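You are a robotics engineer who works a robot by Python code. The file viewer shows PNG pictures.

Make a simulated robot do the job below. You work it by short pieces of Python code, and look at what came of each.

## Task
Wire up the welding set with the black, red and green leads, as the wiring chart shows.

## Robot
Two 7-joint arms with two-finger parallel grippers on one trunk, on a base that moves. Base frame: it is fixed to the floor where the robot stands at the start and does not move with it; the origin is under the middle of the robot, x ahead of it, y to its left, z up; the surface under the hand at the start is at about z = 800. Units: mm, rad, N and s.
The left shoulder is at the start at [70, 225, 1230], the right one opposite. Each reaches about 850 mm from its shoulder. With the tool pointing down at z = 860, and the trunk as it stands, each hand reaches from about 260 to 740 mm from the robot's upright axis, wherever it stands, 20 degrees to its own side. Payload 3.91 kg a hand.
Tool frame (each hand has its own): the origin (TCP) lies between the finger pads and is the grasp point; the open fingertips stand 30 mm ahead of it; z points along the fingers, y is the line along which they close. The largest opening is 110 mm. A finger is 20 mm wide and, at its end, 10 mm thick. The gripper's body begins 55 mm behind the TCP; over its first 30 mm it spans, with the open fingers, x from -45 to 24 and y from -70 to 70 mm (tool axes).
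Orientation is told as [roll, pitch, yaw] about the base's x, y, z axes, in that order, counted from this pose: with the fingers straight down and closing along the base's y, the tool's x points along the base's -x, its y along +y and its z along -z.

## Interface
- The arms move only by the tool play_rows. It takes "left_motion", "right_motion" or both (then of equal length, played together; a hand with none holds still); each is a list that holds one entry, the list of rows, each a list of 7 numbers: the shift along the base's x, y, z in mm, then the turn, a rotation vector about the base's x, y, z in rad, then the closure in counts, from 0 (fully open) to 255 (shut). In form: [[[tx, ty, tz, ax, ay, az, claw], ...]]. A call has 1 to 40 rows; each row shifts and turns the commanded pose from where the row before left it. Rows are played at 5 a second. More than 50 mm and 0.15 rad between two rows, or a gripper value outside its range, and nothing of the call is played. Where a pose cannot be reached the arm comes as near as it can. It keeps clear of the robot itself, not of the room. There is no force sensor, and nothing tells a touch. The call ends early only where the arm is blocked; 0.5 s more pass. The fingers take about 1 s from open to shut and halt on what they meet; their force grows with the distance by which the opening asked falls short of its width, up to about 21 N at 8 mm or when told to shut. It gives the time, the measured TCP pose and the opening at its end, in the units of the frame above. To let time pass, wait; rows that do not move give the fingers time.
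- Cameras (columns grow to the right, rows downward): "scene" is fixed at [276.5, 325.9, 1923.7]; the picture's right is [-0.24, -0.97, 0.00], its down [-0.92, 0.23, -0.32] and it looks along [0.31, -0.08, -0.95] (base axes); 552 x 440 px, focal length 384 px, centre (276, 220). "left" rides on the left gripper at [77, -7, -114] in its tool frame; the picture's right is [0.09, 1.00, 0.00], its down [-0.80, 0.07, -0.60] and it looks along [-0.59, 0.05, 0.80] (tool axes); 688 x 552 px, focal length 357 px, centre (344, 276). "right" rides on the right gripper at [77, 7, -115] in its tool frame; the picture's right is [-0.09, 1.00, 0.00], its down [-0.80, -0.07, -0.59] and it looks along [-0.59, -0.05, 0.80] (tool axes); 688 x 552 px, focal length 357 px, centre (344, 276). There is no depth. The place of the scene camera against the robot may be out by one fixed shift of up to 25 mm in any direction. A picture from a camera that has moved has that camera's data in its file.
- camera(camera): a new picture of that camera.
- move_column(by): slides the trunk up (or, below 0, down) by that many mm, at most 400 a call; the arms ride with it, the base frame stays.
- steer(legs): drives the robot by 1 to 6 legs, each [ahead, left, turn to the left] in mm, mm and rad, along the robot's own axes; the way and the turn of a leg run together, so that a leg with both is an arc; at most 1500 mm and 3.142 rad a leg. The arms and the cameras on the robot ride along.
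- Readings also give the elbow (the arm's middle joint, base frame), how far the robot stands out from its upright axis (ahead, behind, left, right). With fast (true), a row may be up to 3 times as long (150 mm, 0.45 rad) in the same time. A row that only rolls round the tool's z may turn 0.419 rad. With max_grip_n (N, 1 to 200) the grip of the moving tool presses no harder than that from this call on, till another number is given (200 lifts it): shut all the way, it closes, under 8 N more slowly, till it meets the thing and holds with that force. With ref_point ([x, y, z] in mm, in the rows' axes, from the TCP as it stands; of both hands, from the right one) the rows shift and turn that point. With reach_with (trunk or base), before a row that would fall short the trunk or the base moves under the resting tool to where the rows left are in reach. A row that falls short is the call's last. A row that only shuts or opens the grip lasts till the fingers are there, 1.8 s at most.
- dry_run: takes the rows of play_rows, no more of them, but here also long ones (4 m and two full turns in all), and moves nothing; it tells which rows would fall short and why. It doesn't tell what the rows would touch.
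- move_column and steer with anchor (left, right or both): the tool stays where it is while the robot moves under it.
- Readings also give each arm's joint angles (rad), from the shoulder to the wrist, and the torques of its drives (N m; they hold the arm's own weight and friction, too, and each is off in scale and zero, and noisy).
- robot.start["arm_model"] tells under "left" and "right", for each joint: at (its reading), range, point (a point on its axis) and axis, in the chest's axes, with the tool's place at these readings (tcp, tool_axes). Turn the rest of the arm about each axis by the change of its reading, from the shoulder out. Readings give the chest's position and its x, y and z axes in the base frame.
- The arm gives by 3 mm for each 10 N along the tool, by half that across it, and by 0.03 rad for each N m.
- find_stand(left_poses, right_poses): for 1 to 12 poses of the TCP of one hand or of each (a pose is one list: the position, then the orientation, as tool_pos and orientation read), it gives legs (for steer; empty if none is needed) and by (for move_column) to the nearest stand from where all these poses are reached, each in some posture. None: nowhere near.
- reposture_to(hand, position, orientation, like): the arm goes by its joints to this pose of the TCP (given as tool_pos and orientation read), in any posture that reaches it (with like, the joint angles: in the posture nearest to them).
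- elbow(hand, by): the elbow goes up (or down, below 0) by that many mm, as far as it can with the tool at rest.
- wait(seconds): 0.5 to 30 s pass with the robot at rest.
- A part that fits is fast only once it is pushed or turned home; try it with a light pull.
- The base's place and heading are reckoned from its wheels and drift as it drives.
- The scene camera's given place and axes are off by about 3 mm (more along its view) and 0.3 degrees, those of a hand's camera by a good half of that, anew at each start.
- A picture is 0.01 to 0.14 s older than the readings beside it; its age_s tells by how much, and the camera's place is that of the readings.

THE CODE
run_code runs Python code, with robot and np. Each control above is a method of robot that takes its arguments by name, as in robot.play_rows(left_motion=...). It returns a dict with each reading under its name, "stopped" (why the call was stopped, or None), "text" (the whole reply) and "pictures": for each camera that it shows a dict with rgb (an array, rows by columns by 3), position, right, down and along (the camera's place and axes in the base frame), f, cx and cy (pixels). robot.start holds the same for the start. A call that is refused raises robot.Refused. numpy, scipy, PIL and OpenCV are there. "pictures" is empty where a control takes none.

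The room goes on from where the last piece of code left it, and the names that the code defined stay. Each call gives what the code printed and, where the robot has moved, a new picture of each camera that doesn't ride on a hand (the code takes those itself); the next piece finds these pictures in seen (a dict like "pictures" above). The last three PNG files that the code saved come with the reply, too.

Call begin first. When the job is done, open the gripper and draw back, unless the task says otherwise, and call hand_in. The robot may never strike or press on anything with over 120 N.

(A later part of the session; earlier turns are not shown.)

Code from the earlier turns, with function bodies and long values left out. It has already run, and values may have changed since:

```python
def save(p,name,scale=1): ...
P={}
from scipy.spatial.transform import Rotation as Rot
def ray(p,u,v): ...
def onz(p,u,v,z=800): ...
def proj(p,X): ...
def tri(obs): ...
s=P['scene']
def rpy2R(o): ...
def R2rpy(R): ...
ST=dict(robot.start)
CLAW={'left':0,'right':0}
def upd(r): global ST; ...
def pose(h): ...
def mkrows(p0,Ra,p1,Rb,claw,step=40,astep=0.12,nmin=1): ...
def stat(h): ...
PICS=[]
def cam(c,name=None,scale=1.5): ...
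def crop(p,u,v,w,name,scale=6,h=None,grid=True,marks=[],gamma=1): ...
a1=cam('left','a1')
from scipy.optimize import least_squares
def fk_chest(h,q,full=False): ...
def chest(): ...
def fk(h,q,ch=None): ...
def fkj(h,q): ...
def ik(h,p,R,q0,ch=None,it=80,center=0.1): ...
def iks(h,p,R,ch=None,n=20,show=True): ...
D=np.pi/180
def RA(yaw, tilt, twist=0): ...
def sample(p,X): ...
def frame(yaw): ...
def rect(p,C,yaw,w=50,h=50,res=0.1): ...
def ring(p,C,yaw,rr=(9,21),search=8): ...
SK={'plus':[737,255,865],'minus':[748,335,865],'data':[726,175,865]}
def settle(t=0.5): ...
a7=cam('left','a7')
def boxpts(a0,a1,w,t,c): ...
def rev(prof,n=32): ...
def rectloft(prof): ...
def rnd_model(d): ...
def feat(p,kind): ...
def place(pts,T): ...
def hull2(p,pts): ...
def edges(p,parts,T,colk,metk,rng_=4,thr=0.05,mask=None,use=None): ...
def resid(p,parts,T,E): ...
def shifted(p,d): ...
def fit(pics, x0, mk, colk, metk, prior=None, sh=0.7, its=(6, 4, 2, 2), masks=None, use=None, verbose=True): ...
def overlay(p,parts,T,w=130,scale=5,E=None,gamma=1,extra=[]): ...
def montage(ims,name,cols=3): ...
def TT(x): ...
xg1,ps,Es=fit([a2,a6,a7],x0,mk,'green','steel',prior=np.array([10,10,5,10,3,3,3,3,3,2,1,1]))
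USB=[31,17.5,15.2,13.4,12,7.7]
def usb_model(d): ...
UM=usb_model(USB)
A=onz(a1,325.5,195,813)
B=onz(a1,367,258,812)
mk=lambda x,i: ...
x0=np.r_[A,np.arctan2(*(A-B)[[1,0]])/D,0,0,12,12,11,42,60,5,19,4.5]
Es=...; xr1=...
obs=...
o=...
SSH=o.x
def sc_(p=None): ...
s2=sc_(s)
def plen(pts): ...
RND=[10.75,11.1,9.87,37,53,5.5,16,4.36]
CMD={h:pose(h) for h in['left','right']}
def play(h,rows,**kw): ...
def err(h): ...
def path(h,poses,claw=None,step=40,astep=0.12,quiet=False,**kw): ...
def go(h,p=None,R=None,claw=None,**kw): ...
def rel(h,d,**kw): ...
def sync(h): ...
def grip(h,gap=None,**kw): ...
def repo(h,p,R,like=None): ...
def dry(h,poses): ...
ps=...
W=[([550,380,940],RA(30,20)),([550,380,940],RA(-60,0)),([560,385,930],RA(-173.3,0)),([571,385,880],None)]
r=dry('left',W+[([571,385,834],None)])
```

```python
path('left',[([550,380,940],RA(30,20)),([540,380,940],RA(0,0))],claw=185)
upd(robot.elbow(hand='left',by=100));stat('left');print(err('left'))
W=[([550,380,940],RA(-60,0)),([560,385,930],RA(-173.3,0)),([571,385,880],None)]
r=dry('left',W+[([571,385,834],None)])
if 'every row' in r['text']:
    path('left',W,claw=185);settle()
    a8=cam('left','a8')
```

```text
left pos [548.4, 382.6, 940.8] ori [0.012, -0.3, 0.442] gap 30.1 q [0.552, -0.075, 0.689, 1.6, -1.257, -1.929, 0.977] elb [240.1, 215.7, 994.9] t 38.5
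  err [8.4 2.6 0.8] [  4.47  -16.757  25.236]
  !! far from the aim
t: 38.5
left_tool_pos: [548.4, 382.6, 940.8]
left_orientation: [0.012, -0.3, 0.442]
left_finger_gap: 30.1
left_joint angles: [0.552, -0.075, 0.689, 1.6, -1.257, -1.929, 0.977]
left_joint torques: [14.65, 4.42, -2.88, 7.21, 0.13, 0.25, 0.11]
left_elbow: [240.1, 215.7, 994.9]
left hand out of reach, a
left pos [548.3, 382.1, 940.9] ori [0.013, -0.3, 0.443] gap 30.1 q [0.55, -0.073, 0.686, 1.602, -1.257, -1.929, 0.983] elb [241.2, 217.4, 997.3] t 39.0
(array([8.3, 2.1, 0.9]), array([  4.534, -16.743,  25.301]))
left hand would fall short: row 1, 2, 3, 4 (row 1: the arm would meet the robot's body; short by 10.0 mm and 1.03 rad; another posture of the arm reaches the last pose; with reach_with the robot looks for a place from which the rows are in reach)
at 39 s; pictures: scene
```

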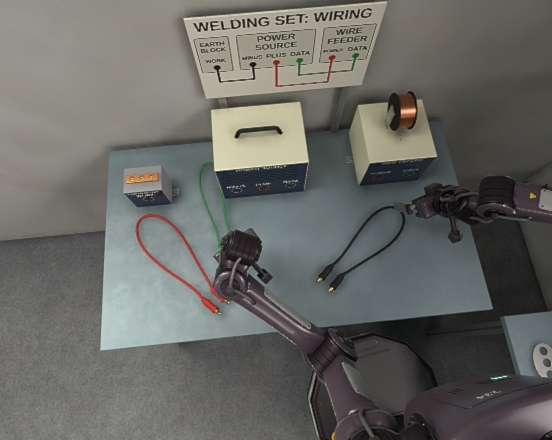

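```python
def play(h,rows,**kw):
    r=None
    for i in range(0,len(rows),40):
        r=upd(robot.play_rows(**{h+'_motion':[rows[i:i+40]]},**kw))
        p,R=CMD[h]
        for w in rows[i:i+40]: p=p+np.array(w[:3]);R=Rot.from_rotvec(w[3:6]).as_matrix()@R
        CMD[h]=(p,R)
        odd=[l for l in r['text'].split('\n') if not any(l.startswith(k) for k in('t:','left_','right_','trunk','robot x','stands','chest','left joints','right joints'))]
        if odd: print('NOTE',odd)
        if r['stopped'] or any('reach' in l or 'short' in l for l in odd):
            print('STOPPED',r['stopped']);CMD[h]=pose(h);CLAW[h]=rows[-1][6];raise RuntimeError('move fell short')
    CLAW[h]=rows[-1][6]
    return r
sync('left')
print(ik('left',[530,380,960],RA(-173.3,0),[1.37,0.75,-1.74,0.94,-1.24,0.06,-1.24],center=0.05)[:3])
repo('left',[530,380,960],RA(-173.3,0),[1.5,1.0,-1.74,1.4,-1.24,0.2,-1.0])
dry('left',[([571,385,880],None),([571,385,834],None),([540,380,950],None),([520,250,1000],RA(-90,0)),([520,115,1015],RA(-10,0,-45))])
```

```text
(array([ 1.82 ,  0.951, -2.011,  1.394, -1.362,  0.183, -1.024]), np.float64(4.8718945238598674e-14), np.float64(0.10446284490371127))
left pos [530.7, 380.0, 960.2] ori [-0.001, -0.005, -3.025] gap 30.1 q [1.777, 0.96, -1.962, 1.4, -1.372, 0.152, -1.021] elb [253.8, 463.1, 1280.9] t 44.8
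every row is in reach
at 45 s; pictures: scene
```

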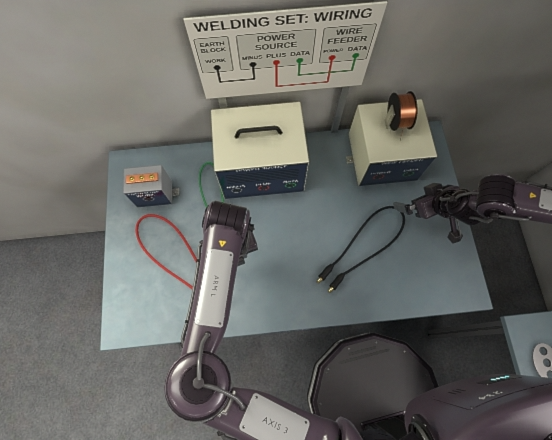

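```python
go('left',[571,384.7,860]);settle()
a8=cam('left','a8')
mkU=lambda x,i:(UM,TT(x))
x,ps,Es=fit([a8],xg1[:6],mkU,'green','steel',prior=np.array([10,10,0.3,10,0.3,0.3]),sh=0.01);print(x)
def fingers(h,gap=None):
    t,R=pose(h);g=(gap or ST[h+'_finger_gap'])/2
    return [np.array([[10,s*g,30],[-10,s*g,30],[-10,s*(g+10),30],[10,s*(g+10),30]])@R.T+t for s in(1,-1)]
montage([overlay(a8,*mkU(x,0),E=Es[0],w=200,scale=4,extra=fingers('left'))],'m')
```

```text
left pos [571.4, 384.4, 861.7] ori [-0.001, -0.005, -3.029] gap 30.1 q [1.562, 0.756, -2.018, 1.056, -1.166, 0.211, -1.112] elb [300.6, 416.5, 1234.3] t 45.9
  err [ 0.4 -0.3  1.7] [ 0.024  0.291 -0.249]
  pic 13 n 164 med|r| 0.41 shift [-0. -0. -0.]
[573.642 385.187 810.334 187.239  -0.002  90.262]
at 46 s; pictures: scene, a8.png, m.png
```

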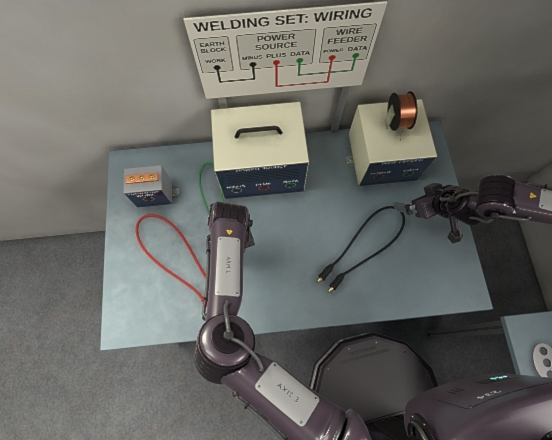

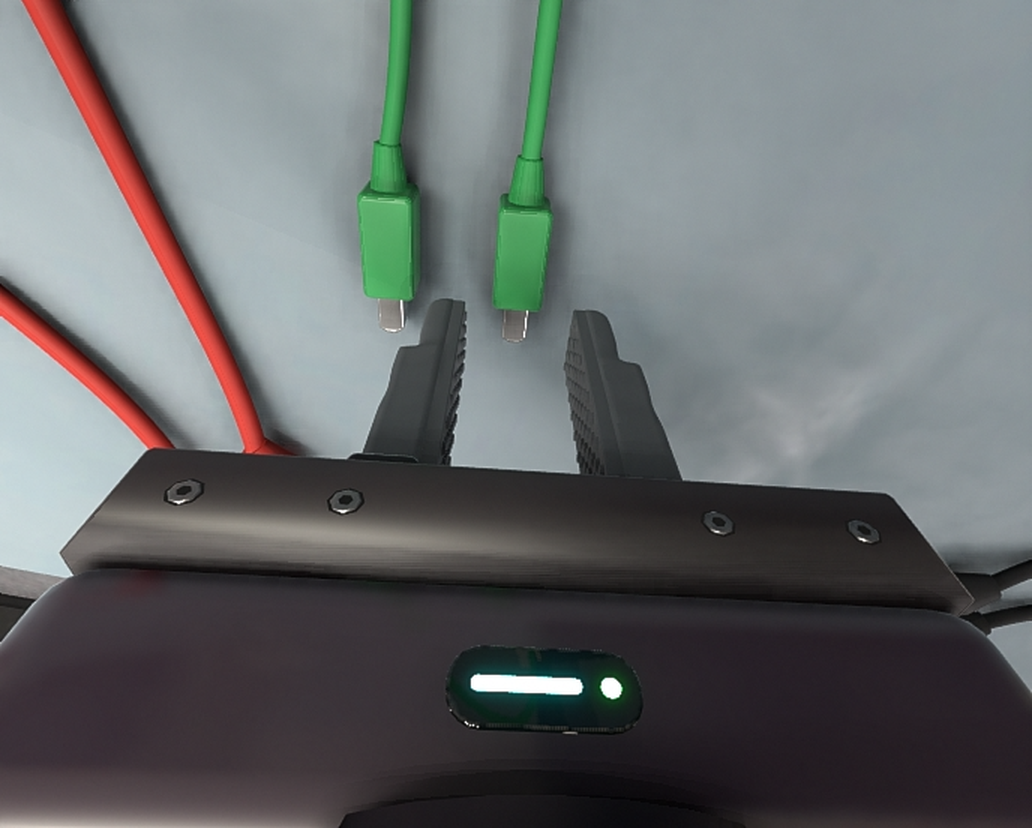

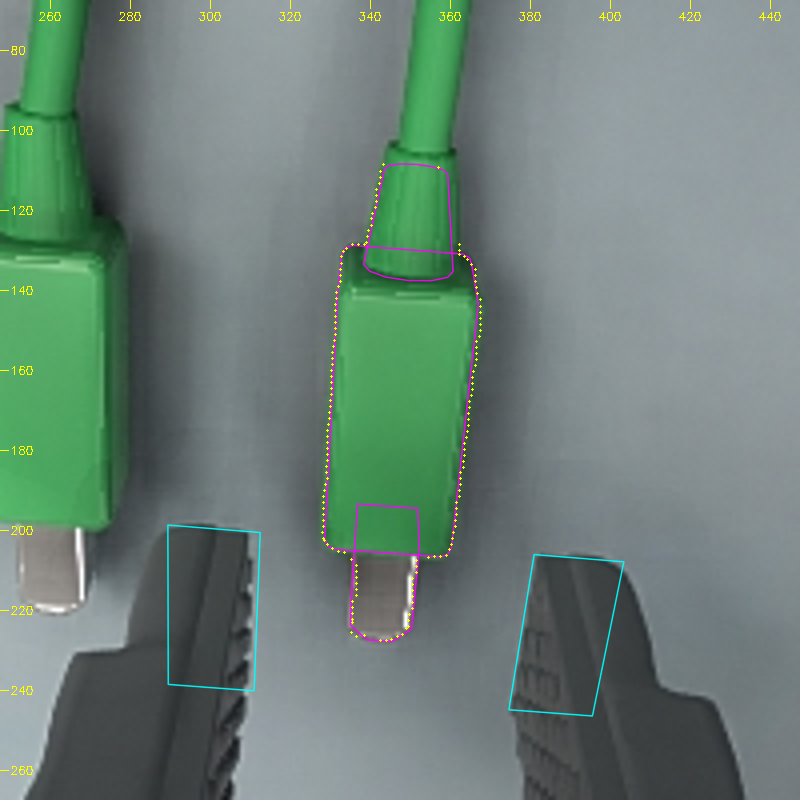

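```python
go('left',[572,384.9,835],step=15);grip('left',None)
a9=cam('left')
rel('left',[-15,-10,50],step=20);settle()
a10=cam('left')
montage([crop(p,344,190,240,None,3) for p in(a9,a10)],'m')
```

```text
left pos [573.6, 386.1, 836.3] ori [0.0, -0.003, -3.028] gap 30.1 q [1.529, 0.737, -2.026, 1.023, -1.131, 0.216, -1.115] elb [304.7, 411.3, 1215.3] t 47.3
  err [1.6 1.2 1.3] [-0.02   0.171 -0.192]
left gap 15.2
left pos [556.6, 374.9, 886.9] ori [0.002, -0.004, -3.028] gap 15.2 q [1.639, 0.834, -1.988, 1.213, -1.239, 0.169, -1.059] elb [287.2, 436.0, 1239.3] t 50.0
  err [-0.4 -0.   1.9] [-0.14   0.214 -0.191]
crop None origin 224 70 scale 3
crop None origin 224 70 scale 3
at 50 s; pictures: scene, m.png
```

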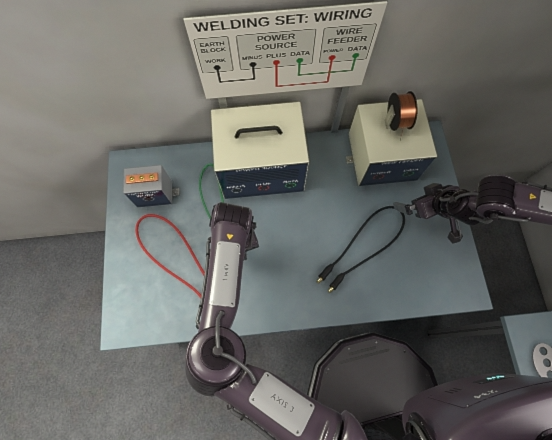

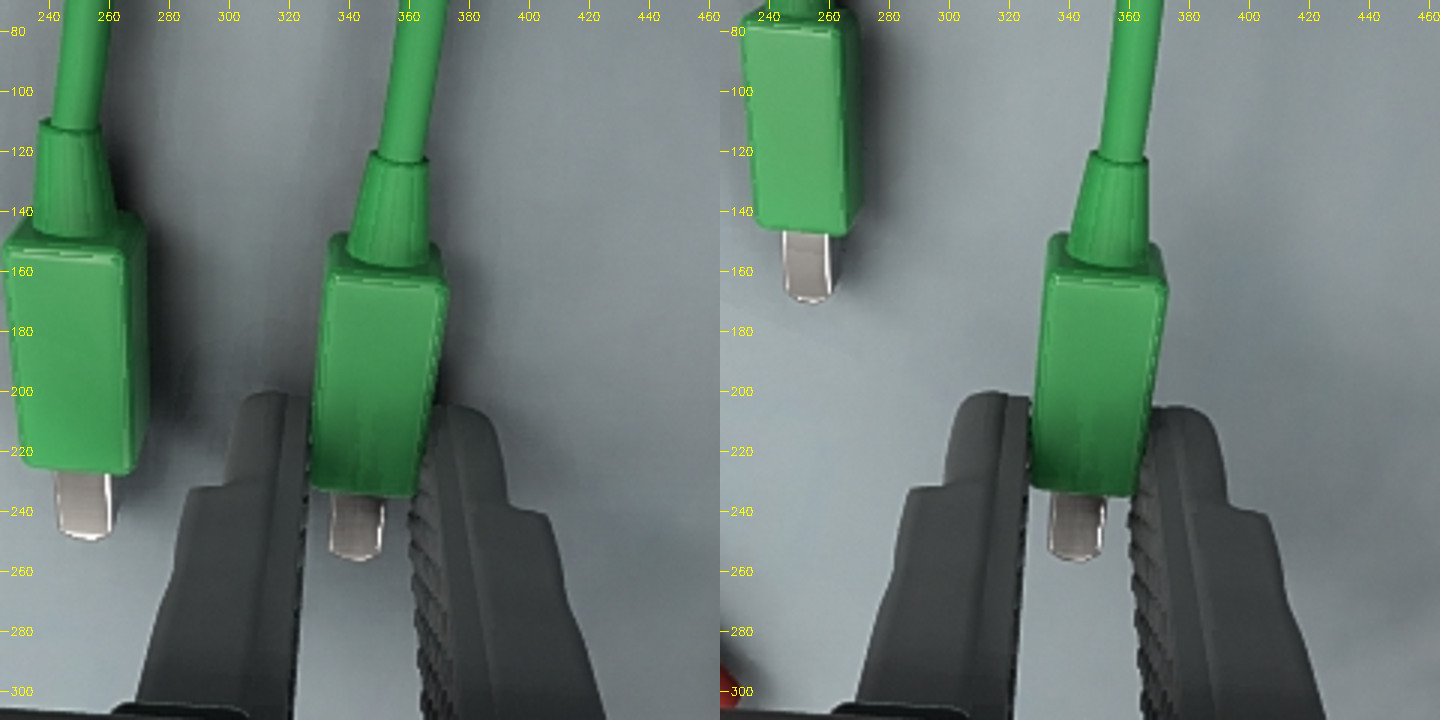

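```python
W=[([530,360,930],None),([520,260,970],RA(-90,0)),([530,150,990],RA(-10,0)),([530,120,990],RA(-10,0,-45))]
r=dry('left',W)
if 'every row' in r['text']:
    path('left',W,step=25,astep=0.1);settle(1)
    a11=cam('left','a11')
    save(sc_(),'sc.png',2)
```

```text
every row is in reach
left pos [528.8, 118.7, 991.9] ori [-0.783, -0.002, -0.172] gap 15.2 q [1.646, 0.824, -1.815, 1.524, -0.895, 0.707, 2.29] elb [291.0, 431.9, 1244.5] t 58.9
  err [-1.2 -1.3  1.9] [ 0.116 -0.137  0.145]
at 60 s; pictures: scene, a11.png, sc.png
```

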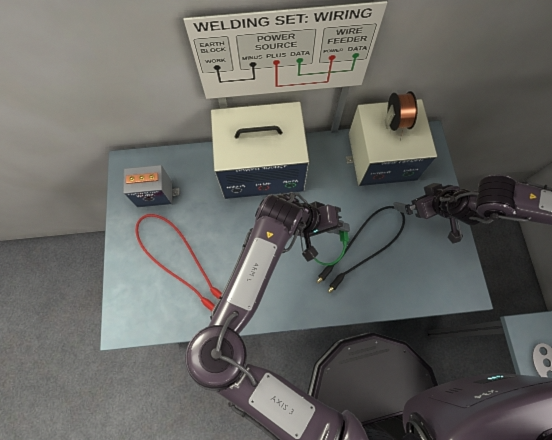

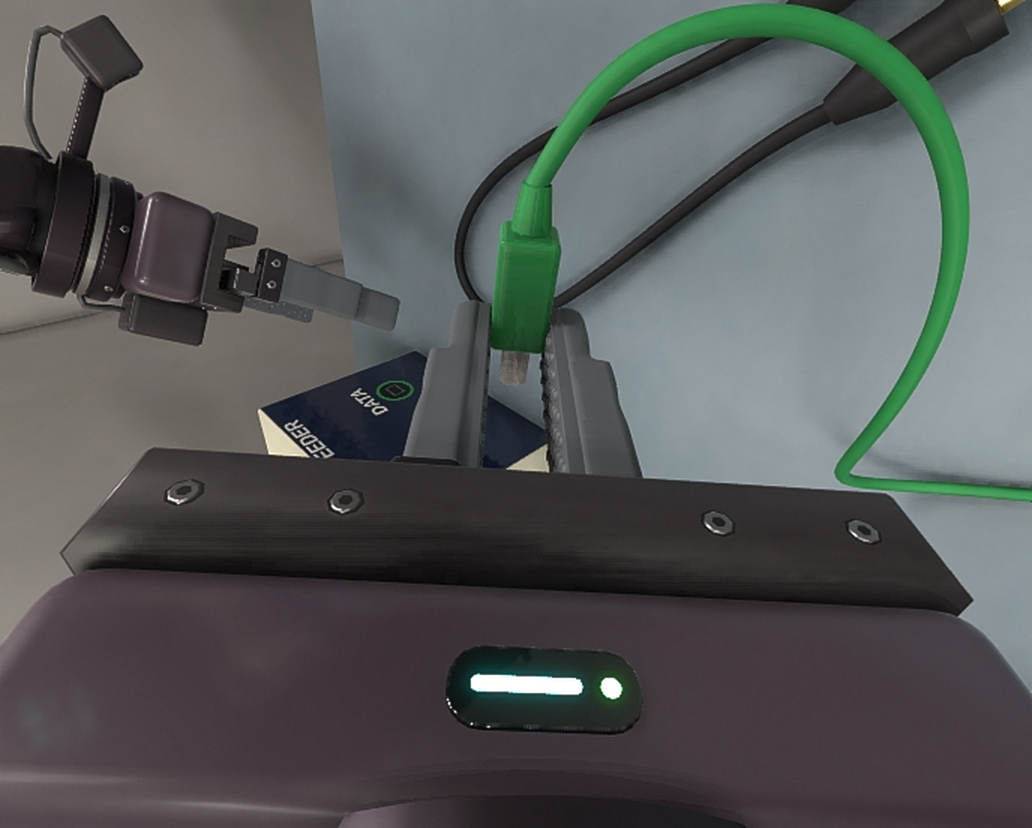

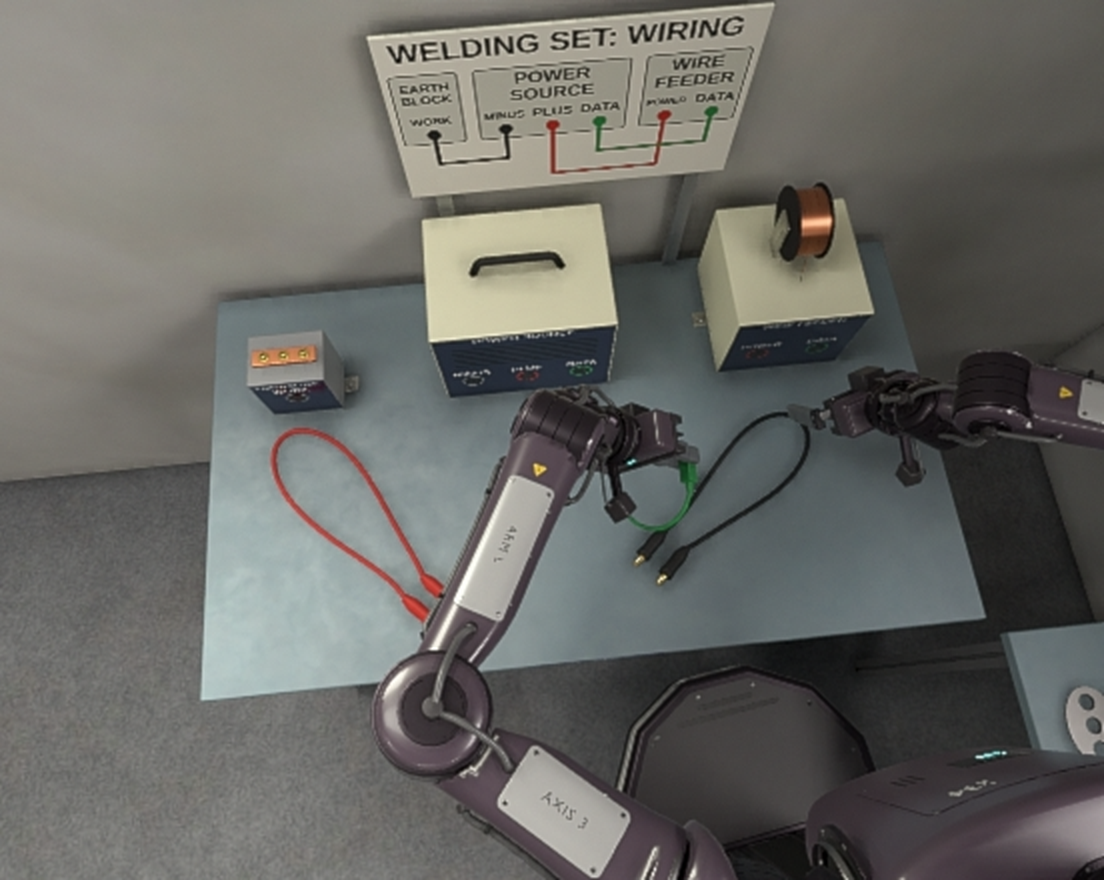

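```python
CAMT={}
def calib_cam(h):
    ps=[p for p in PICS if p['cam']==h and 'tool' in p]
    t=np.mean([p['tool'][1].T@(p['position']-p['tool'][0]) for p in ps],0)
    M=np.mean([p['tool'][1].T@np.c_[p['right'],p['down'],p['along']] for p in ps],0)
    U,S,Vt=np.linalg.svd(M);CAMT[h]=(t,U@Vt);print(h,t,len(ps))
calib_cam('left');CAMT['right']=None;calib_cam('right')
CAMT['left']=(np.array([77.,-6.6,-114.7]),CAMT['left'][1]);CAMT['right']=(np.array([77.,7,-115]),CAMT['right'][1])
def intool(p):
    q=dict(p);t,M=CAMT[p['cam']];q['position']=t;q['right'],q['down'],q['along']=M.T;return q
def attool(p,T):
    q=dict(p);t,M=CAMT[p['cam']];q['position']=T[0]+T[1]@t;q['right'],q['down'],q['along']=(T[1]@M).T;return q
def mul(A,B): return A[0]+A[1]@B[0],A[1]@B[1]
def inv(A): return -A[1].T@A[0],A[1].T
def pert(T,x): return T[0]+T[1]@np.array(x[:3]),T[1]@Rot.from_rotvec(np.array(x[3:6])*D).as_matrix()
def showT(T):
    e=Rot.from_matrix(T[1]).as_euler('xyz')/D;print('  T',T[0],'yaw %.1f pitch %.1f roll %.1f'%(e[2],e[1],e[0]))
Tg=mul(inv(a9['tool']),TT(xg1));print(Tg)
for p in(a9,a10,a11):
    x,ps,Es=fit([intool(p)],np.zeros(6),lambda x,i:(UM,pert(Tg,x)),'green','steel',prior=np.array([3,1,2,0.5,3,1]),sh=0.01);print(x)
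Tg=pert(Tg,x);print(Tg)
Tw=mul(CMD['left'],Tg);showT(Tw)
def graspT(Tp,a,tilt,depth=20):
    R=Tp[1]@RA(0,tilt);return Tp[0]+Tp[1][:,0]*a-R[:,2]*depth,R
Tp=(Tw[0],Tw[1]@Rot.from_euler('x',0).as_matrix())
if Tp[1][2,2]<0: Tp=(Tp[0],Tp[1]@np.diag([1,-1,-1]))
showT(Tp)
G=graspT(Tp,-21,30);print(G[0],G[1][:,2])
dry('right',[([520,-60,1000],RA(-10,30,20)),(G[0]-45*G[1][:,2],G[1]),G])
```

```text
left [  76.659   -6.487 -114.875] 15
right [  76.026    6.609 -114.309] 2
(array([-2.219,  0.957, 25.964]), array([[-1.   , -0.003, -0.003],
       [ 0.003, -0.002, -1.   ],
       [ 0.003, -1.   ,  0.002]]))
  pic 14 n 197 med|r| 0.42 shift [-0.  0.  0.]
[-5.356  2.495  0.836 -0.037 -0.898 -0.474]
  pic 15 n 199 med|r| 0.39 shift [-0.  0.  0.]
[-5.133  2.232  0.932 -0.436 -1.314  0.12 ]
  pic 16 n 190 med|r| 0.29 shift [-0.  0.  0.]
[-4.176  0.996  0.896 -0.499 -1.716  0.438]
(array([ 1.951,  0.046, 24.957]), array([[-1.   ,  0.004,  0.027],
       [-0.027,  0.007, -1.   ],
       [-0.005, -1.   , -0.007]]))
  T [525.02  102.992 972.32 ] yaw -10.9 pitch -1.3 roll 44.6
  T [525.02  102.992 972.32 ] yaw -10.9 pitch -1.3 roll 44.6
[492.019  96.955 983.96 ] [ 0.619  0.5   -0.605]
every row is in reach
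at 60 s; pictures: scene
```

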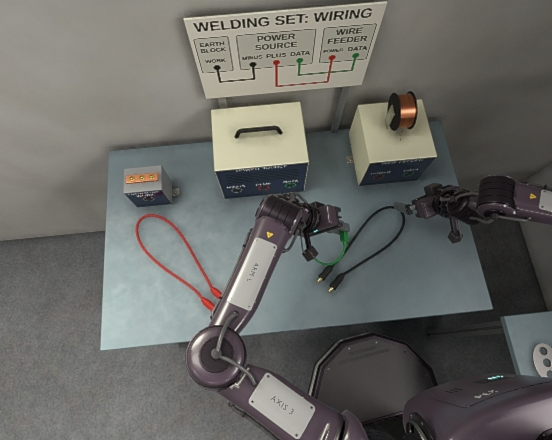

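```python
path('right',[([520,-60,1000],RA(-10,30,20)),(G[0]-45*G[1][:,2],G[1])],claw=176);settle()
a12=cam('left','a12');b3=cam('right','b3')
```

```text
right pos [464.1, 75.8, 1012.3] ori [0.858, -0.382, -0.577] gap 33.8 q [0.967, 0.503, -1.189, 2.094, -0.866, -0.937, 2.822] elb [298.4, -352.4, 1087.8] t 62.7
  err [-0.054  1.356  1.103] [0.015 0.156 0.064]
at 65 s; pictures: scene, a12.png, b3.png
```

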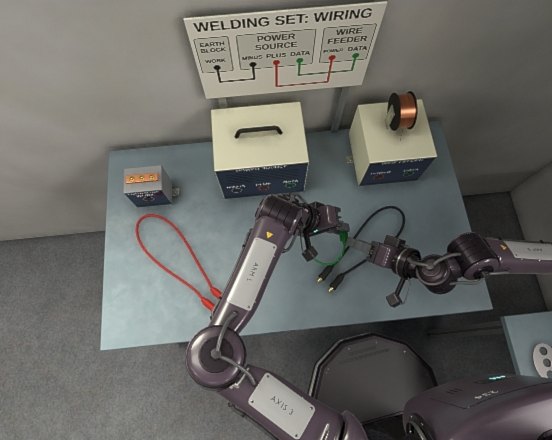

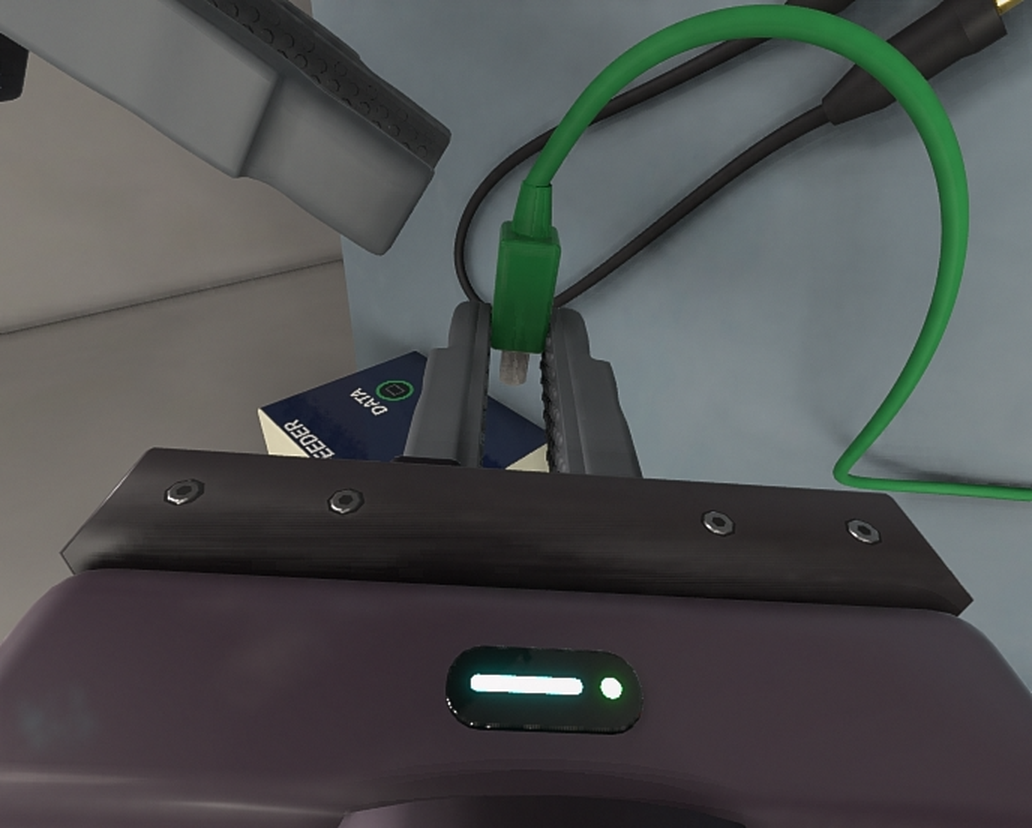

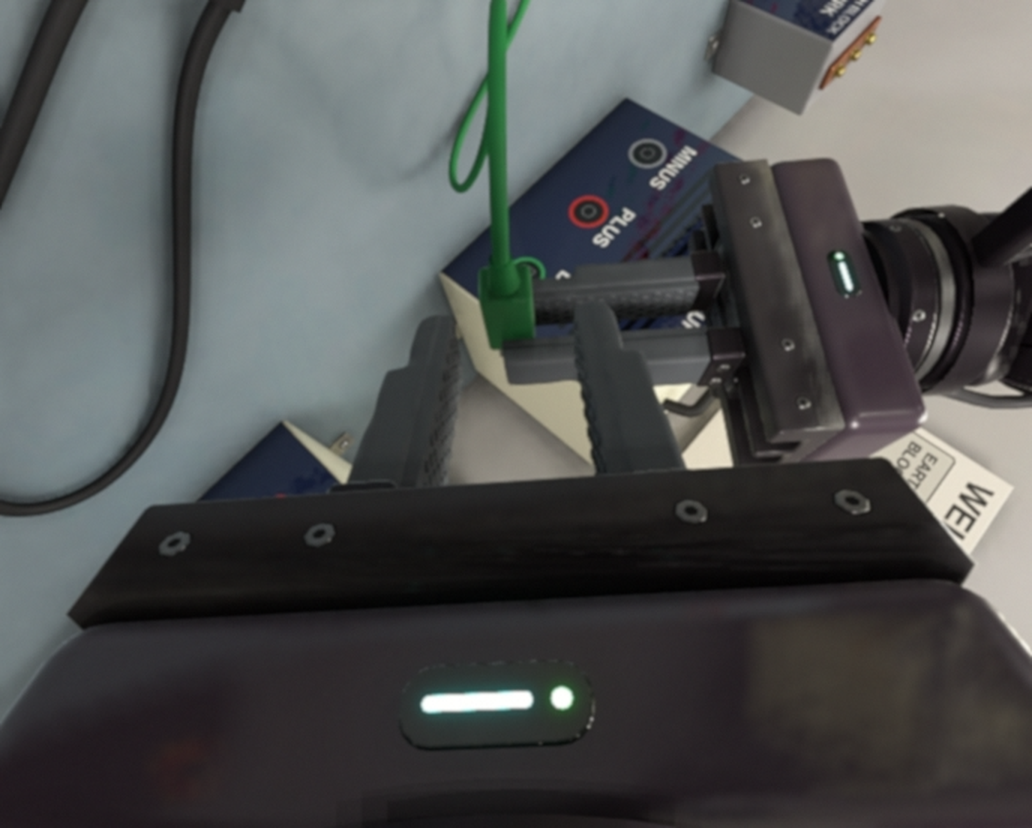

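```python
x,ps,Es=fit([a12,b3],np.zeros(6),lambda x,i:(UM,pert(Tp,x)),'green',None,prior=np.array([5,5,5,1,3,2]),sh=0.7,its=(4,3,2,2));print(x)
Tp2=pert(Tp,x);showT(Tp2)
montage([overlay(p,UM,Tp2,E=E,w=140,scale=5) for p,E in zip(ps,Es)],'m')
G=graspT(Tp2,-21.5,30);print(G[0],err('right'))
```

```text
pic 17 n 37 med|r| 0.23 shift [ 0.119 -0.071  0.1  ]
  pic 18 n 87 med|r| 0.35 shift [-0.107  0.08  -0.076]
[-0.554 -1.232 -0.47   0.486  1.265 -0.405]
  T [524.398 102.555 971.108] yaw -10.3 pitch -0.1 roll 45.1
[491.196  96.113 983.288] (array([0.146, 1.356, 1.203]), array([0.015, 0.156, 0.064]))
at 65 s; pictures: m.png
```

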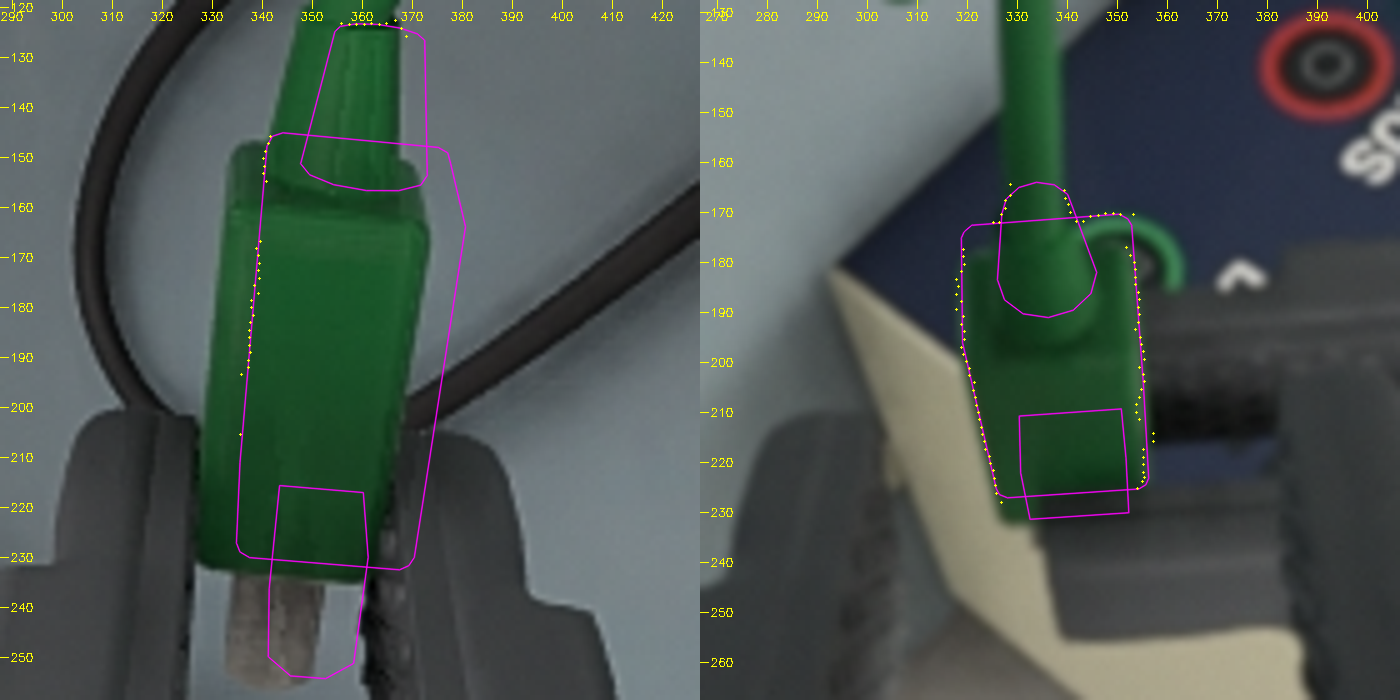

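```python
def toolfrom(p):
    t,M=CAMT[p['cam']];R=np.c_[p['right'],p['down'],p['along']]@M.T
    R=Rot.from_matrix(R).as_matrix();return np.array(p['position'])-R@t,R
def upright(T): return T if T[1][2,2]>0 else (T[0],T[1]@np.diag([1,-1,-1]))
Tp=upright(mul(toolfrom(a12),Tg))
x,ps,Es=fit([a12,b3],np.zeros(6),lambda x,i:(UM,pert(Tp,x)),'green',None,prior=np.array([5,5,5,1,3,2]),sh=0.7,its=(6,4,3,2,2));print(x)
Tp2=pert(Tp,x);showT(Tp2)
montage([overlay(p,UM,Tp2,E=E,w=140,scale=5) for p,E in zip(ps,Es)],'m')
G=graspT(Tp2,-21.5,30);print(G[0],err('right'),toolfrom(ps[1])[0]-CMD['right'][0])
```

```text
pic 17 n 162 med|r| 0.26 shift [-0.519  0.375 -0.839]
  pic 18 n 91 med|r| 0.34 shift [ 0.526 -0.37   0.868]
[-0.327 -1.255 -0.851 -0.232 -0.167  0.079]
  T [524.186 101.317 973.43 ] yaw -10.9 pitch -1.5 roll 44.4
[490.653  95.441 984.973] (array([0.146, 1.356, 1.203]), array([0.015, 0.156, 0.064])) [2.219 2.571 0.849]
at 65 s; pictures: m.png
```

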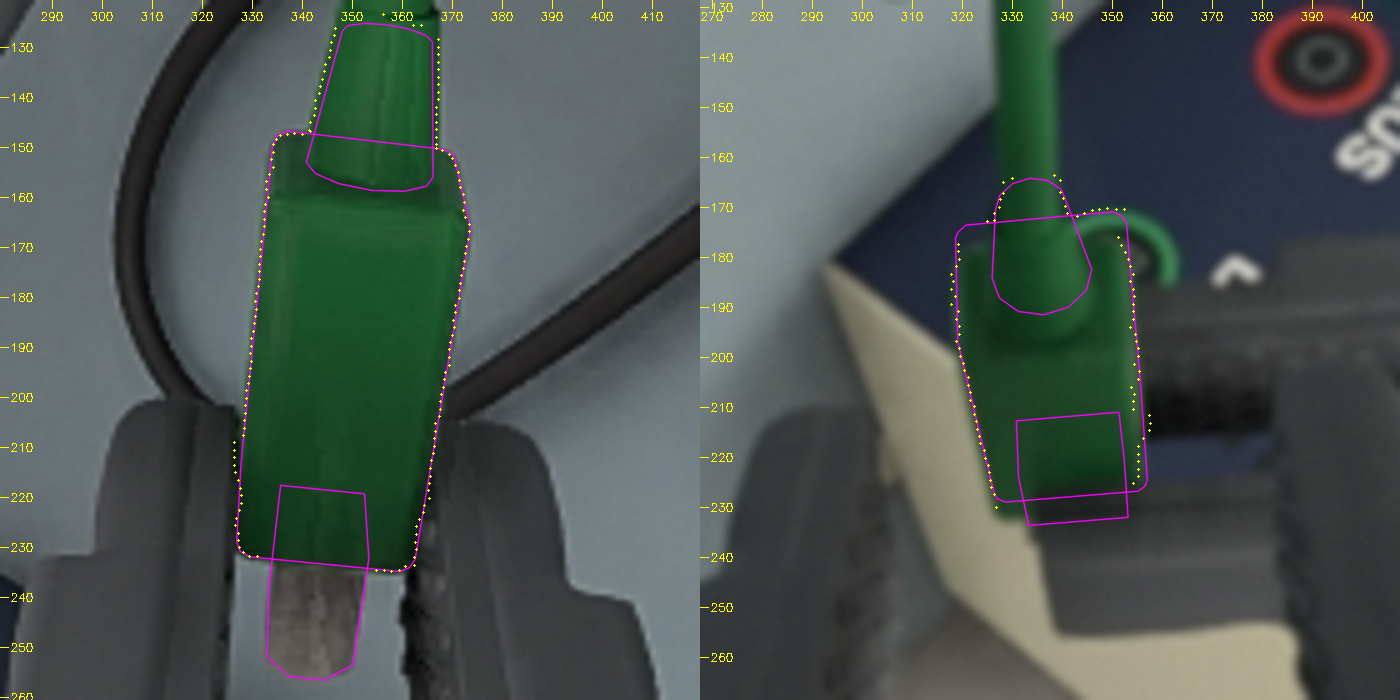

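```python
off=np.array([1.0,1.8,1.0])
go('right',G[0]-off,G[1],step=10);settle()
a13=cam('left');b4=cam('right')
montage([crop(a13,330,190,240,None,3),crop(b4,344,230,240,None,3,gamma=0.7)],'m')
```

```text
right pos [489.1, 95.4, 985.1] ori [0.857, -0.392, -0.578] gap 33.8 q [0.932, 0.45, -1.222, 1.969, -0.696, -0.923, 2.635] elb [294.0, -341.9, 1068.9] t 67.8
  err [-0.553  1.759  1.127] [-0.127 -0.11   0.024]
crop None origin 210 70 scale 3
crop None origin 224 110 scale 3
at 70 s; pictures: scene, m.png
```

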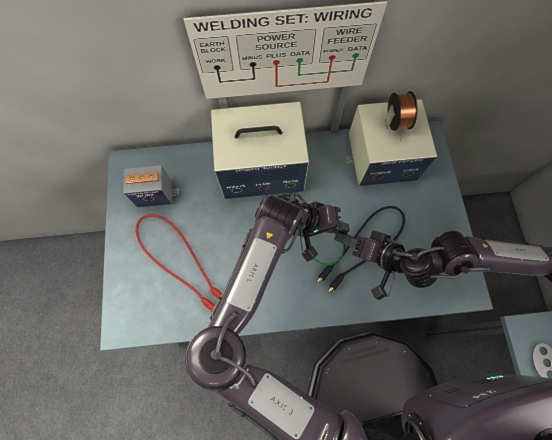

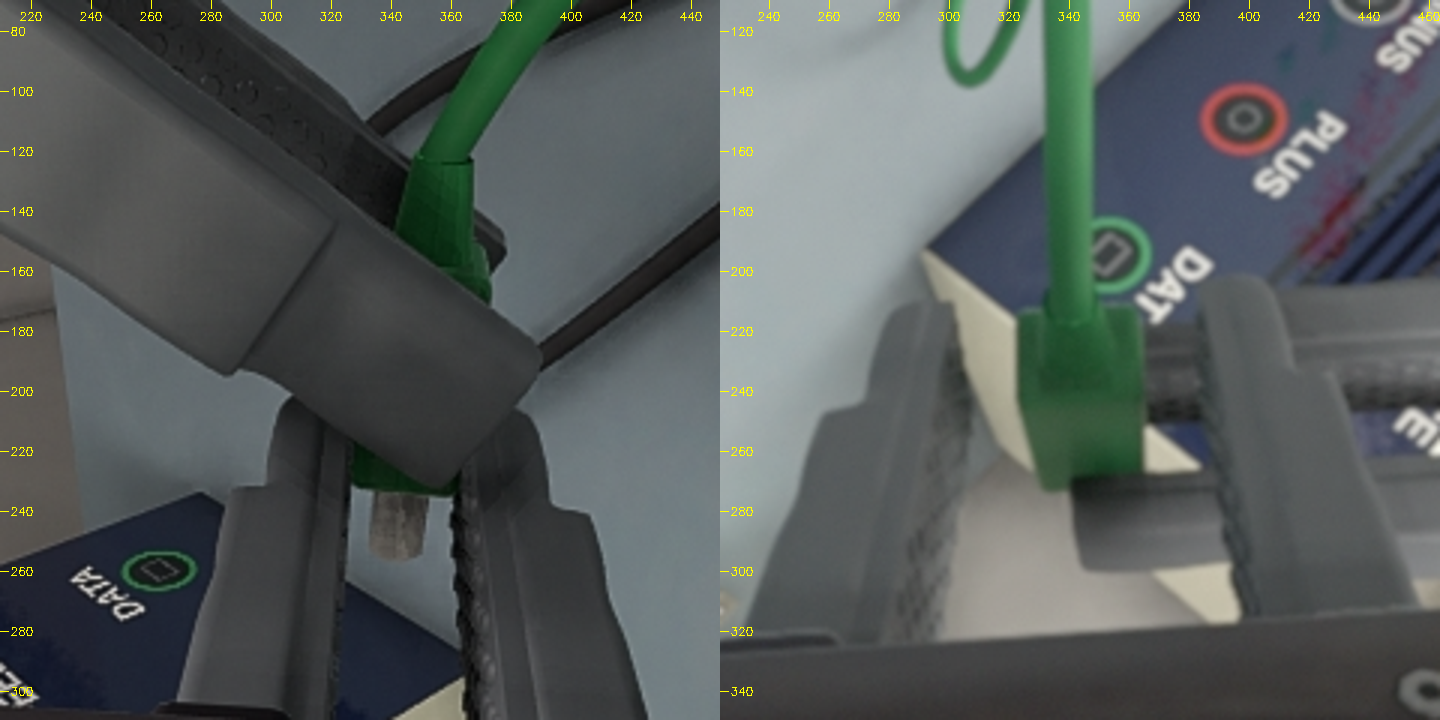

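```python
grip('right',None)
a14=cam('left');b5=cam('right')
grip('left',34)
go('left',CMD['left'][0]-40*CMD['left'][1][:,2],step=15);settle()
a15=cam('left','a15');b6=cam('right')
montage([crop(a14,330,190,200,None,3),crop(b5,344,230,200,None,3,gamma=0.7),crop(b6,344,230,200,None,3,gamma=0.7)],'m')
```

```text
right gap 17.1
left gap 34.1
left pos [533.6, 147.4, 1019.3] ori [-0.786, 0.0, -0.175] gap 34.1 q [1.716, 0.859, -1.813, 1.496, -0.988, 0.778, 2.236] elb [279.8, 440.7, 1254.5] t 76.2
  err [-1.312 -0.455  1.016] [-0.034  0.006 -0.027]
crop None origin 230 90 scale 3
crop None origin 244 130 scale 3
crop None origin 244 130 scale 3
at 77 s; pictures: scene, a15.png, m.png
```

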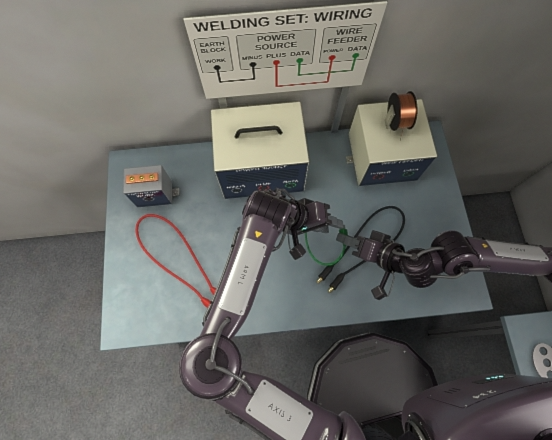

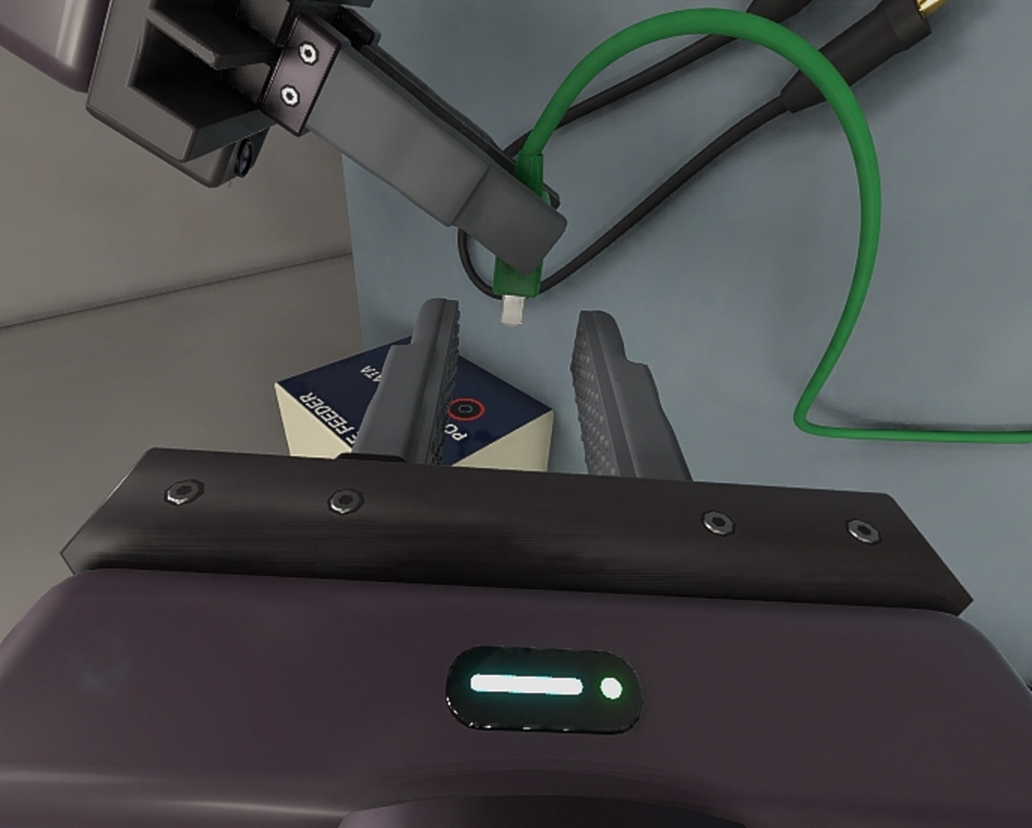

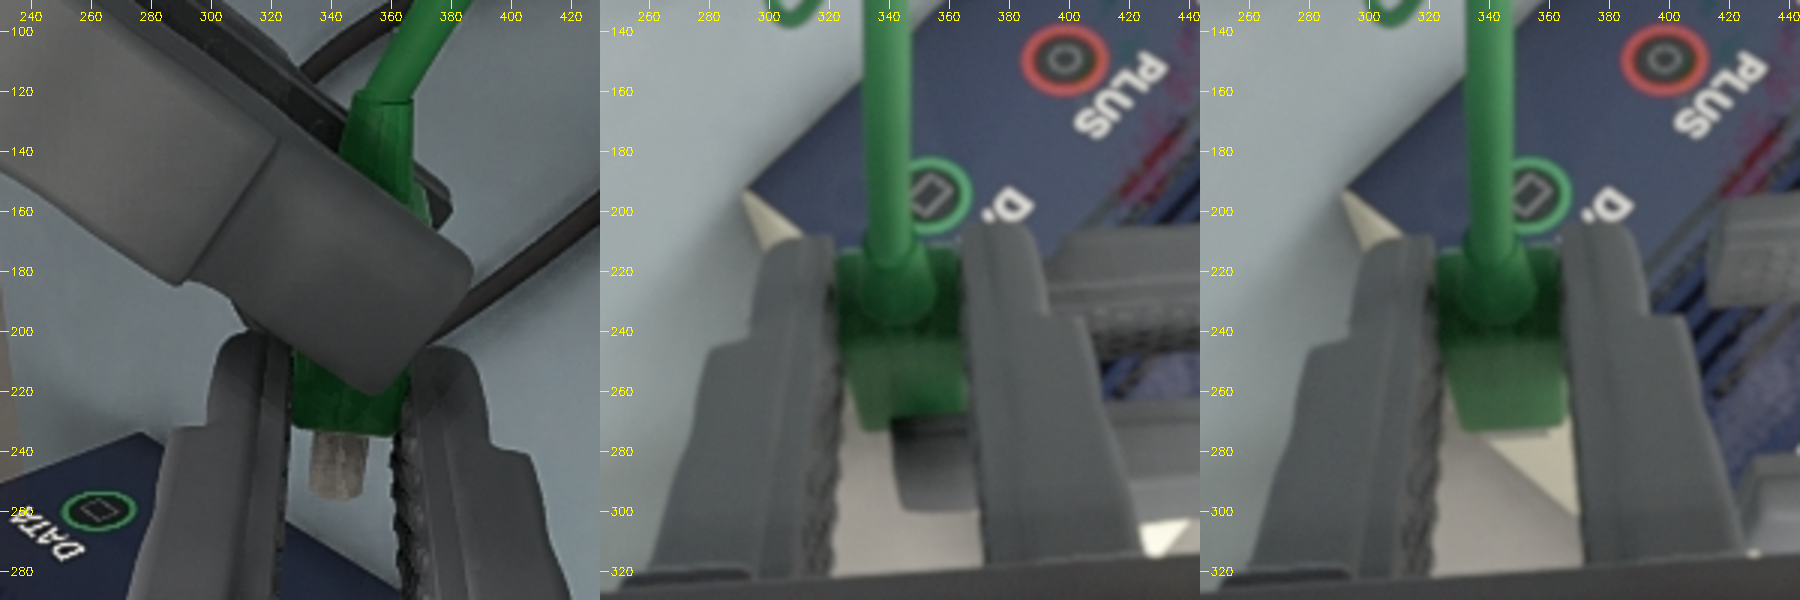

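```python
def fingermask(p,Ttool,gap,own=False,pad=2.5):
    Hs=[]
    side=np.sign((np.array(p['position'])-Ttool[0])@Ttool[1][:,1])
    for s_ in([side] if not own else []):
        for (z0,z1,th) in((13,30,10),(-55,15,17)):
            pts=np.array([[x,s_*(gap/2+y),z] for x in(-10,10) for y in(0,th) for z in(z0,z1)])
            Hs.append(hull2(p,place(pts,Ttool))[1])
    def m(X):
        ok=np.ones(len(X),bool)
        for E in Hs: ok&=(np.c_[X,np.ones(len(X))]@E.T).max(1)>pad
        return ok
    return m
def inhand(h,own,others,T0,M,colk,metk,prior=(5,5,5,1,4,1.5),its=(6,4,3,2,2),sh=1.0,ownmask=None,gam=0.8):
    # others: list of (pic, tool pose of holder at that time)
    def rel_(p,T):
        q=dict(p);Ti=inv(T);q['position']=Ti[0]+Ti[1]@np.array(p['position'])
        for k in('right','down','along'):q[k]=Ti[1]@np.array(p[k])
        return q
    pics=[intool(own)]+[rel_(p,T) for p,T in others]
    I=(np.zeros(3),np.eye(3));g=ST[h+'_finger_gap']
    masks=[ownmask]+[fingermask(p,I,g) for p in pics[1:]]
    x,ps,Es=fit(pics,np.zeros(6),lambda x,i:(M,pert(T0,x)),colk,metk,prior=np.array(prior,float),sh=np.r_[[0.01]*3,[sh]*3*len(others)],its=its,masks=masks)
    T=pert(T0,x);print(x)
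    montage([overlay(p,M,T,E=E,w=140,scale=4,gamma=gam) for p,E in zip(ps,Es)],'m')
    print('in tool',T[0],'axis',T[1][:,0],'tilt %.1f'%(np.arctan2(T[1][2,0],-T[1][0,0])/D),'w',T[1][:,1])
    return T
def avgT(A,B): return (A[0]+B[0])/2,Rot.from_matrix([A[1],B[1]]).mean().as_matrix()
def best(p): return avgT(toolfrom(p),p['tool'])
T0=inv(graspT((np.zeros(3),np.eye(3)),-22.5,30,18))
TH=inhand('right',b6,[(a15,best(b6))],T0,UM,'green','steel',ownmask=lambda X:(X[:,1]>209)&(X[:,1]<274))
```

```text
pic 24 n 105 med|r| 0.59 shift [ 0.  0. -0.]
  pic 23 n 87 med|r| 0.64 shift [-1.245 -0.12   0.91 ]
[ 2.185  0.398 -1.284  0.441 -0.308  0.552]
in tool [-20.736   0.398  31.454] axis [-0.869  0.01   0.495] tilt 29.7 w [ 0.005  1.    -0.011]
at 77 s; pictures: m.png
```

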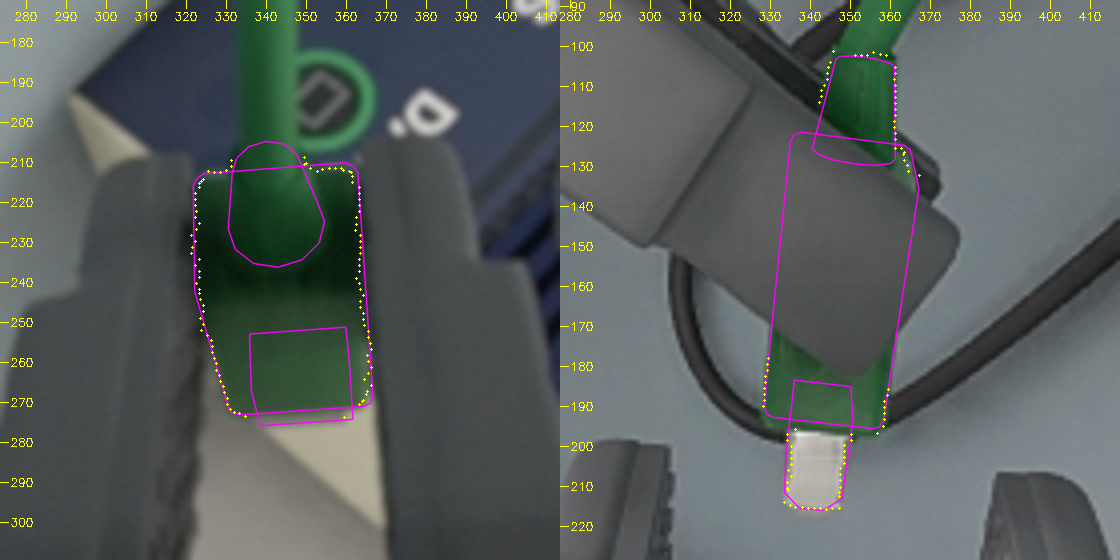

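```python
YAW=-8.4
def sockT(k,d=0,dy=0,dz=0,yaw=None):
    R=Rot.from_euler('z',(YAW if yaw is None else yaw)*D).as_matrix();return SK[k]+R@np.array([-d,dy,dz]),R
SK['power']=np.array([691.2,-78.2,859.]);SK['wdata']=np.array([677.6,-168.6,859.2])
Tpre=mul(sockT('wdata',30),inv(TH));print(Tpre[0])
W=[([500,20,960],RA(-10,30,15)),([560,-130,900],Tpre[1]),Tpre]
r=dry('right',W)
if 'every row' in r['text']:
    path('right',W,step=25);settle()
    b7=cam('right','b7')
def lookT(h,campos,yaw,tilt,tw=0):
    R=RA(yaw,tilt,tw);return np.array(campos,float)-R@CAMT[h][0],R
for cp,yw in(([560,70,890],-62),([600,90,900],-72)):
    T=lookT('left',cp,yw,55);print(T[0]);iks('left',*T)
```

```text
[ 614.695 -159.254  876.255]
every row is in reach
right pos [614.0, -158.2, 877.2] ori [-0.006, -0.514, -0.152] gap 17.1 q [0.391, 0.199, -0.316, 1.574, -0.466, -1.405, 0.93] elb [198.6, -278.6, 962.4] t 81.8
  err [-0.695  1.054  0.945] [0.179 0.218 0.071]
[630.672 -48.856 887.285]
  q [ 1.13  0.43 -1.48  1.24 -0.45  0.06  1.1 ] margin 0.83 elbow [ 326.  332. 1110.]
  q [ 0.75  0.26 -0.75  1.17 -0.82 -0.24  0.59] margin 0.64 elbow [ 282.  288. 1024.]
  q [ 0.56 -0.06 -0.16  1.12 -0.99 -0.64  0.13] margin 0.35 elbow [246. 205. 985.]
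[648.959 -39.322 897.285]
  q [ 1.35  0.36 -1.81  1.07 -0.31  0.4   1.22] margin 0.76 elbow [ 351.  313. 1161.]
  q [ 1.11  0.33 -1.27  0.99 -0.72  0.24  0.8 ] margin 0.73 elbow [ 333.  304. 1104.]
  q [ 0.83  0.08 -0.41  0.83 -1.12 -0.32  0.21] margin 0.35 elbow [ 305.  240. 1040.]
  q [ 0.73 -0.24  0.33  0.82 -1.13 -0.96 -0.29] margin 0.16 elbow [ 280.  159. 1023.]
  q [ 1.6  -0.37  2.55  0.83  1.11 -0.29  2.8 ] margin 0.02 elbow [ 356.  127. 1221.]
at 82 s; pictures: scene, b7.png
```

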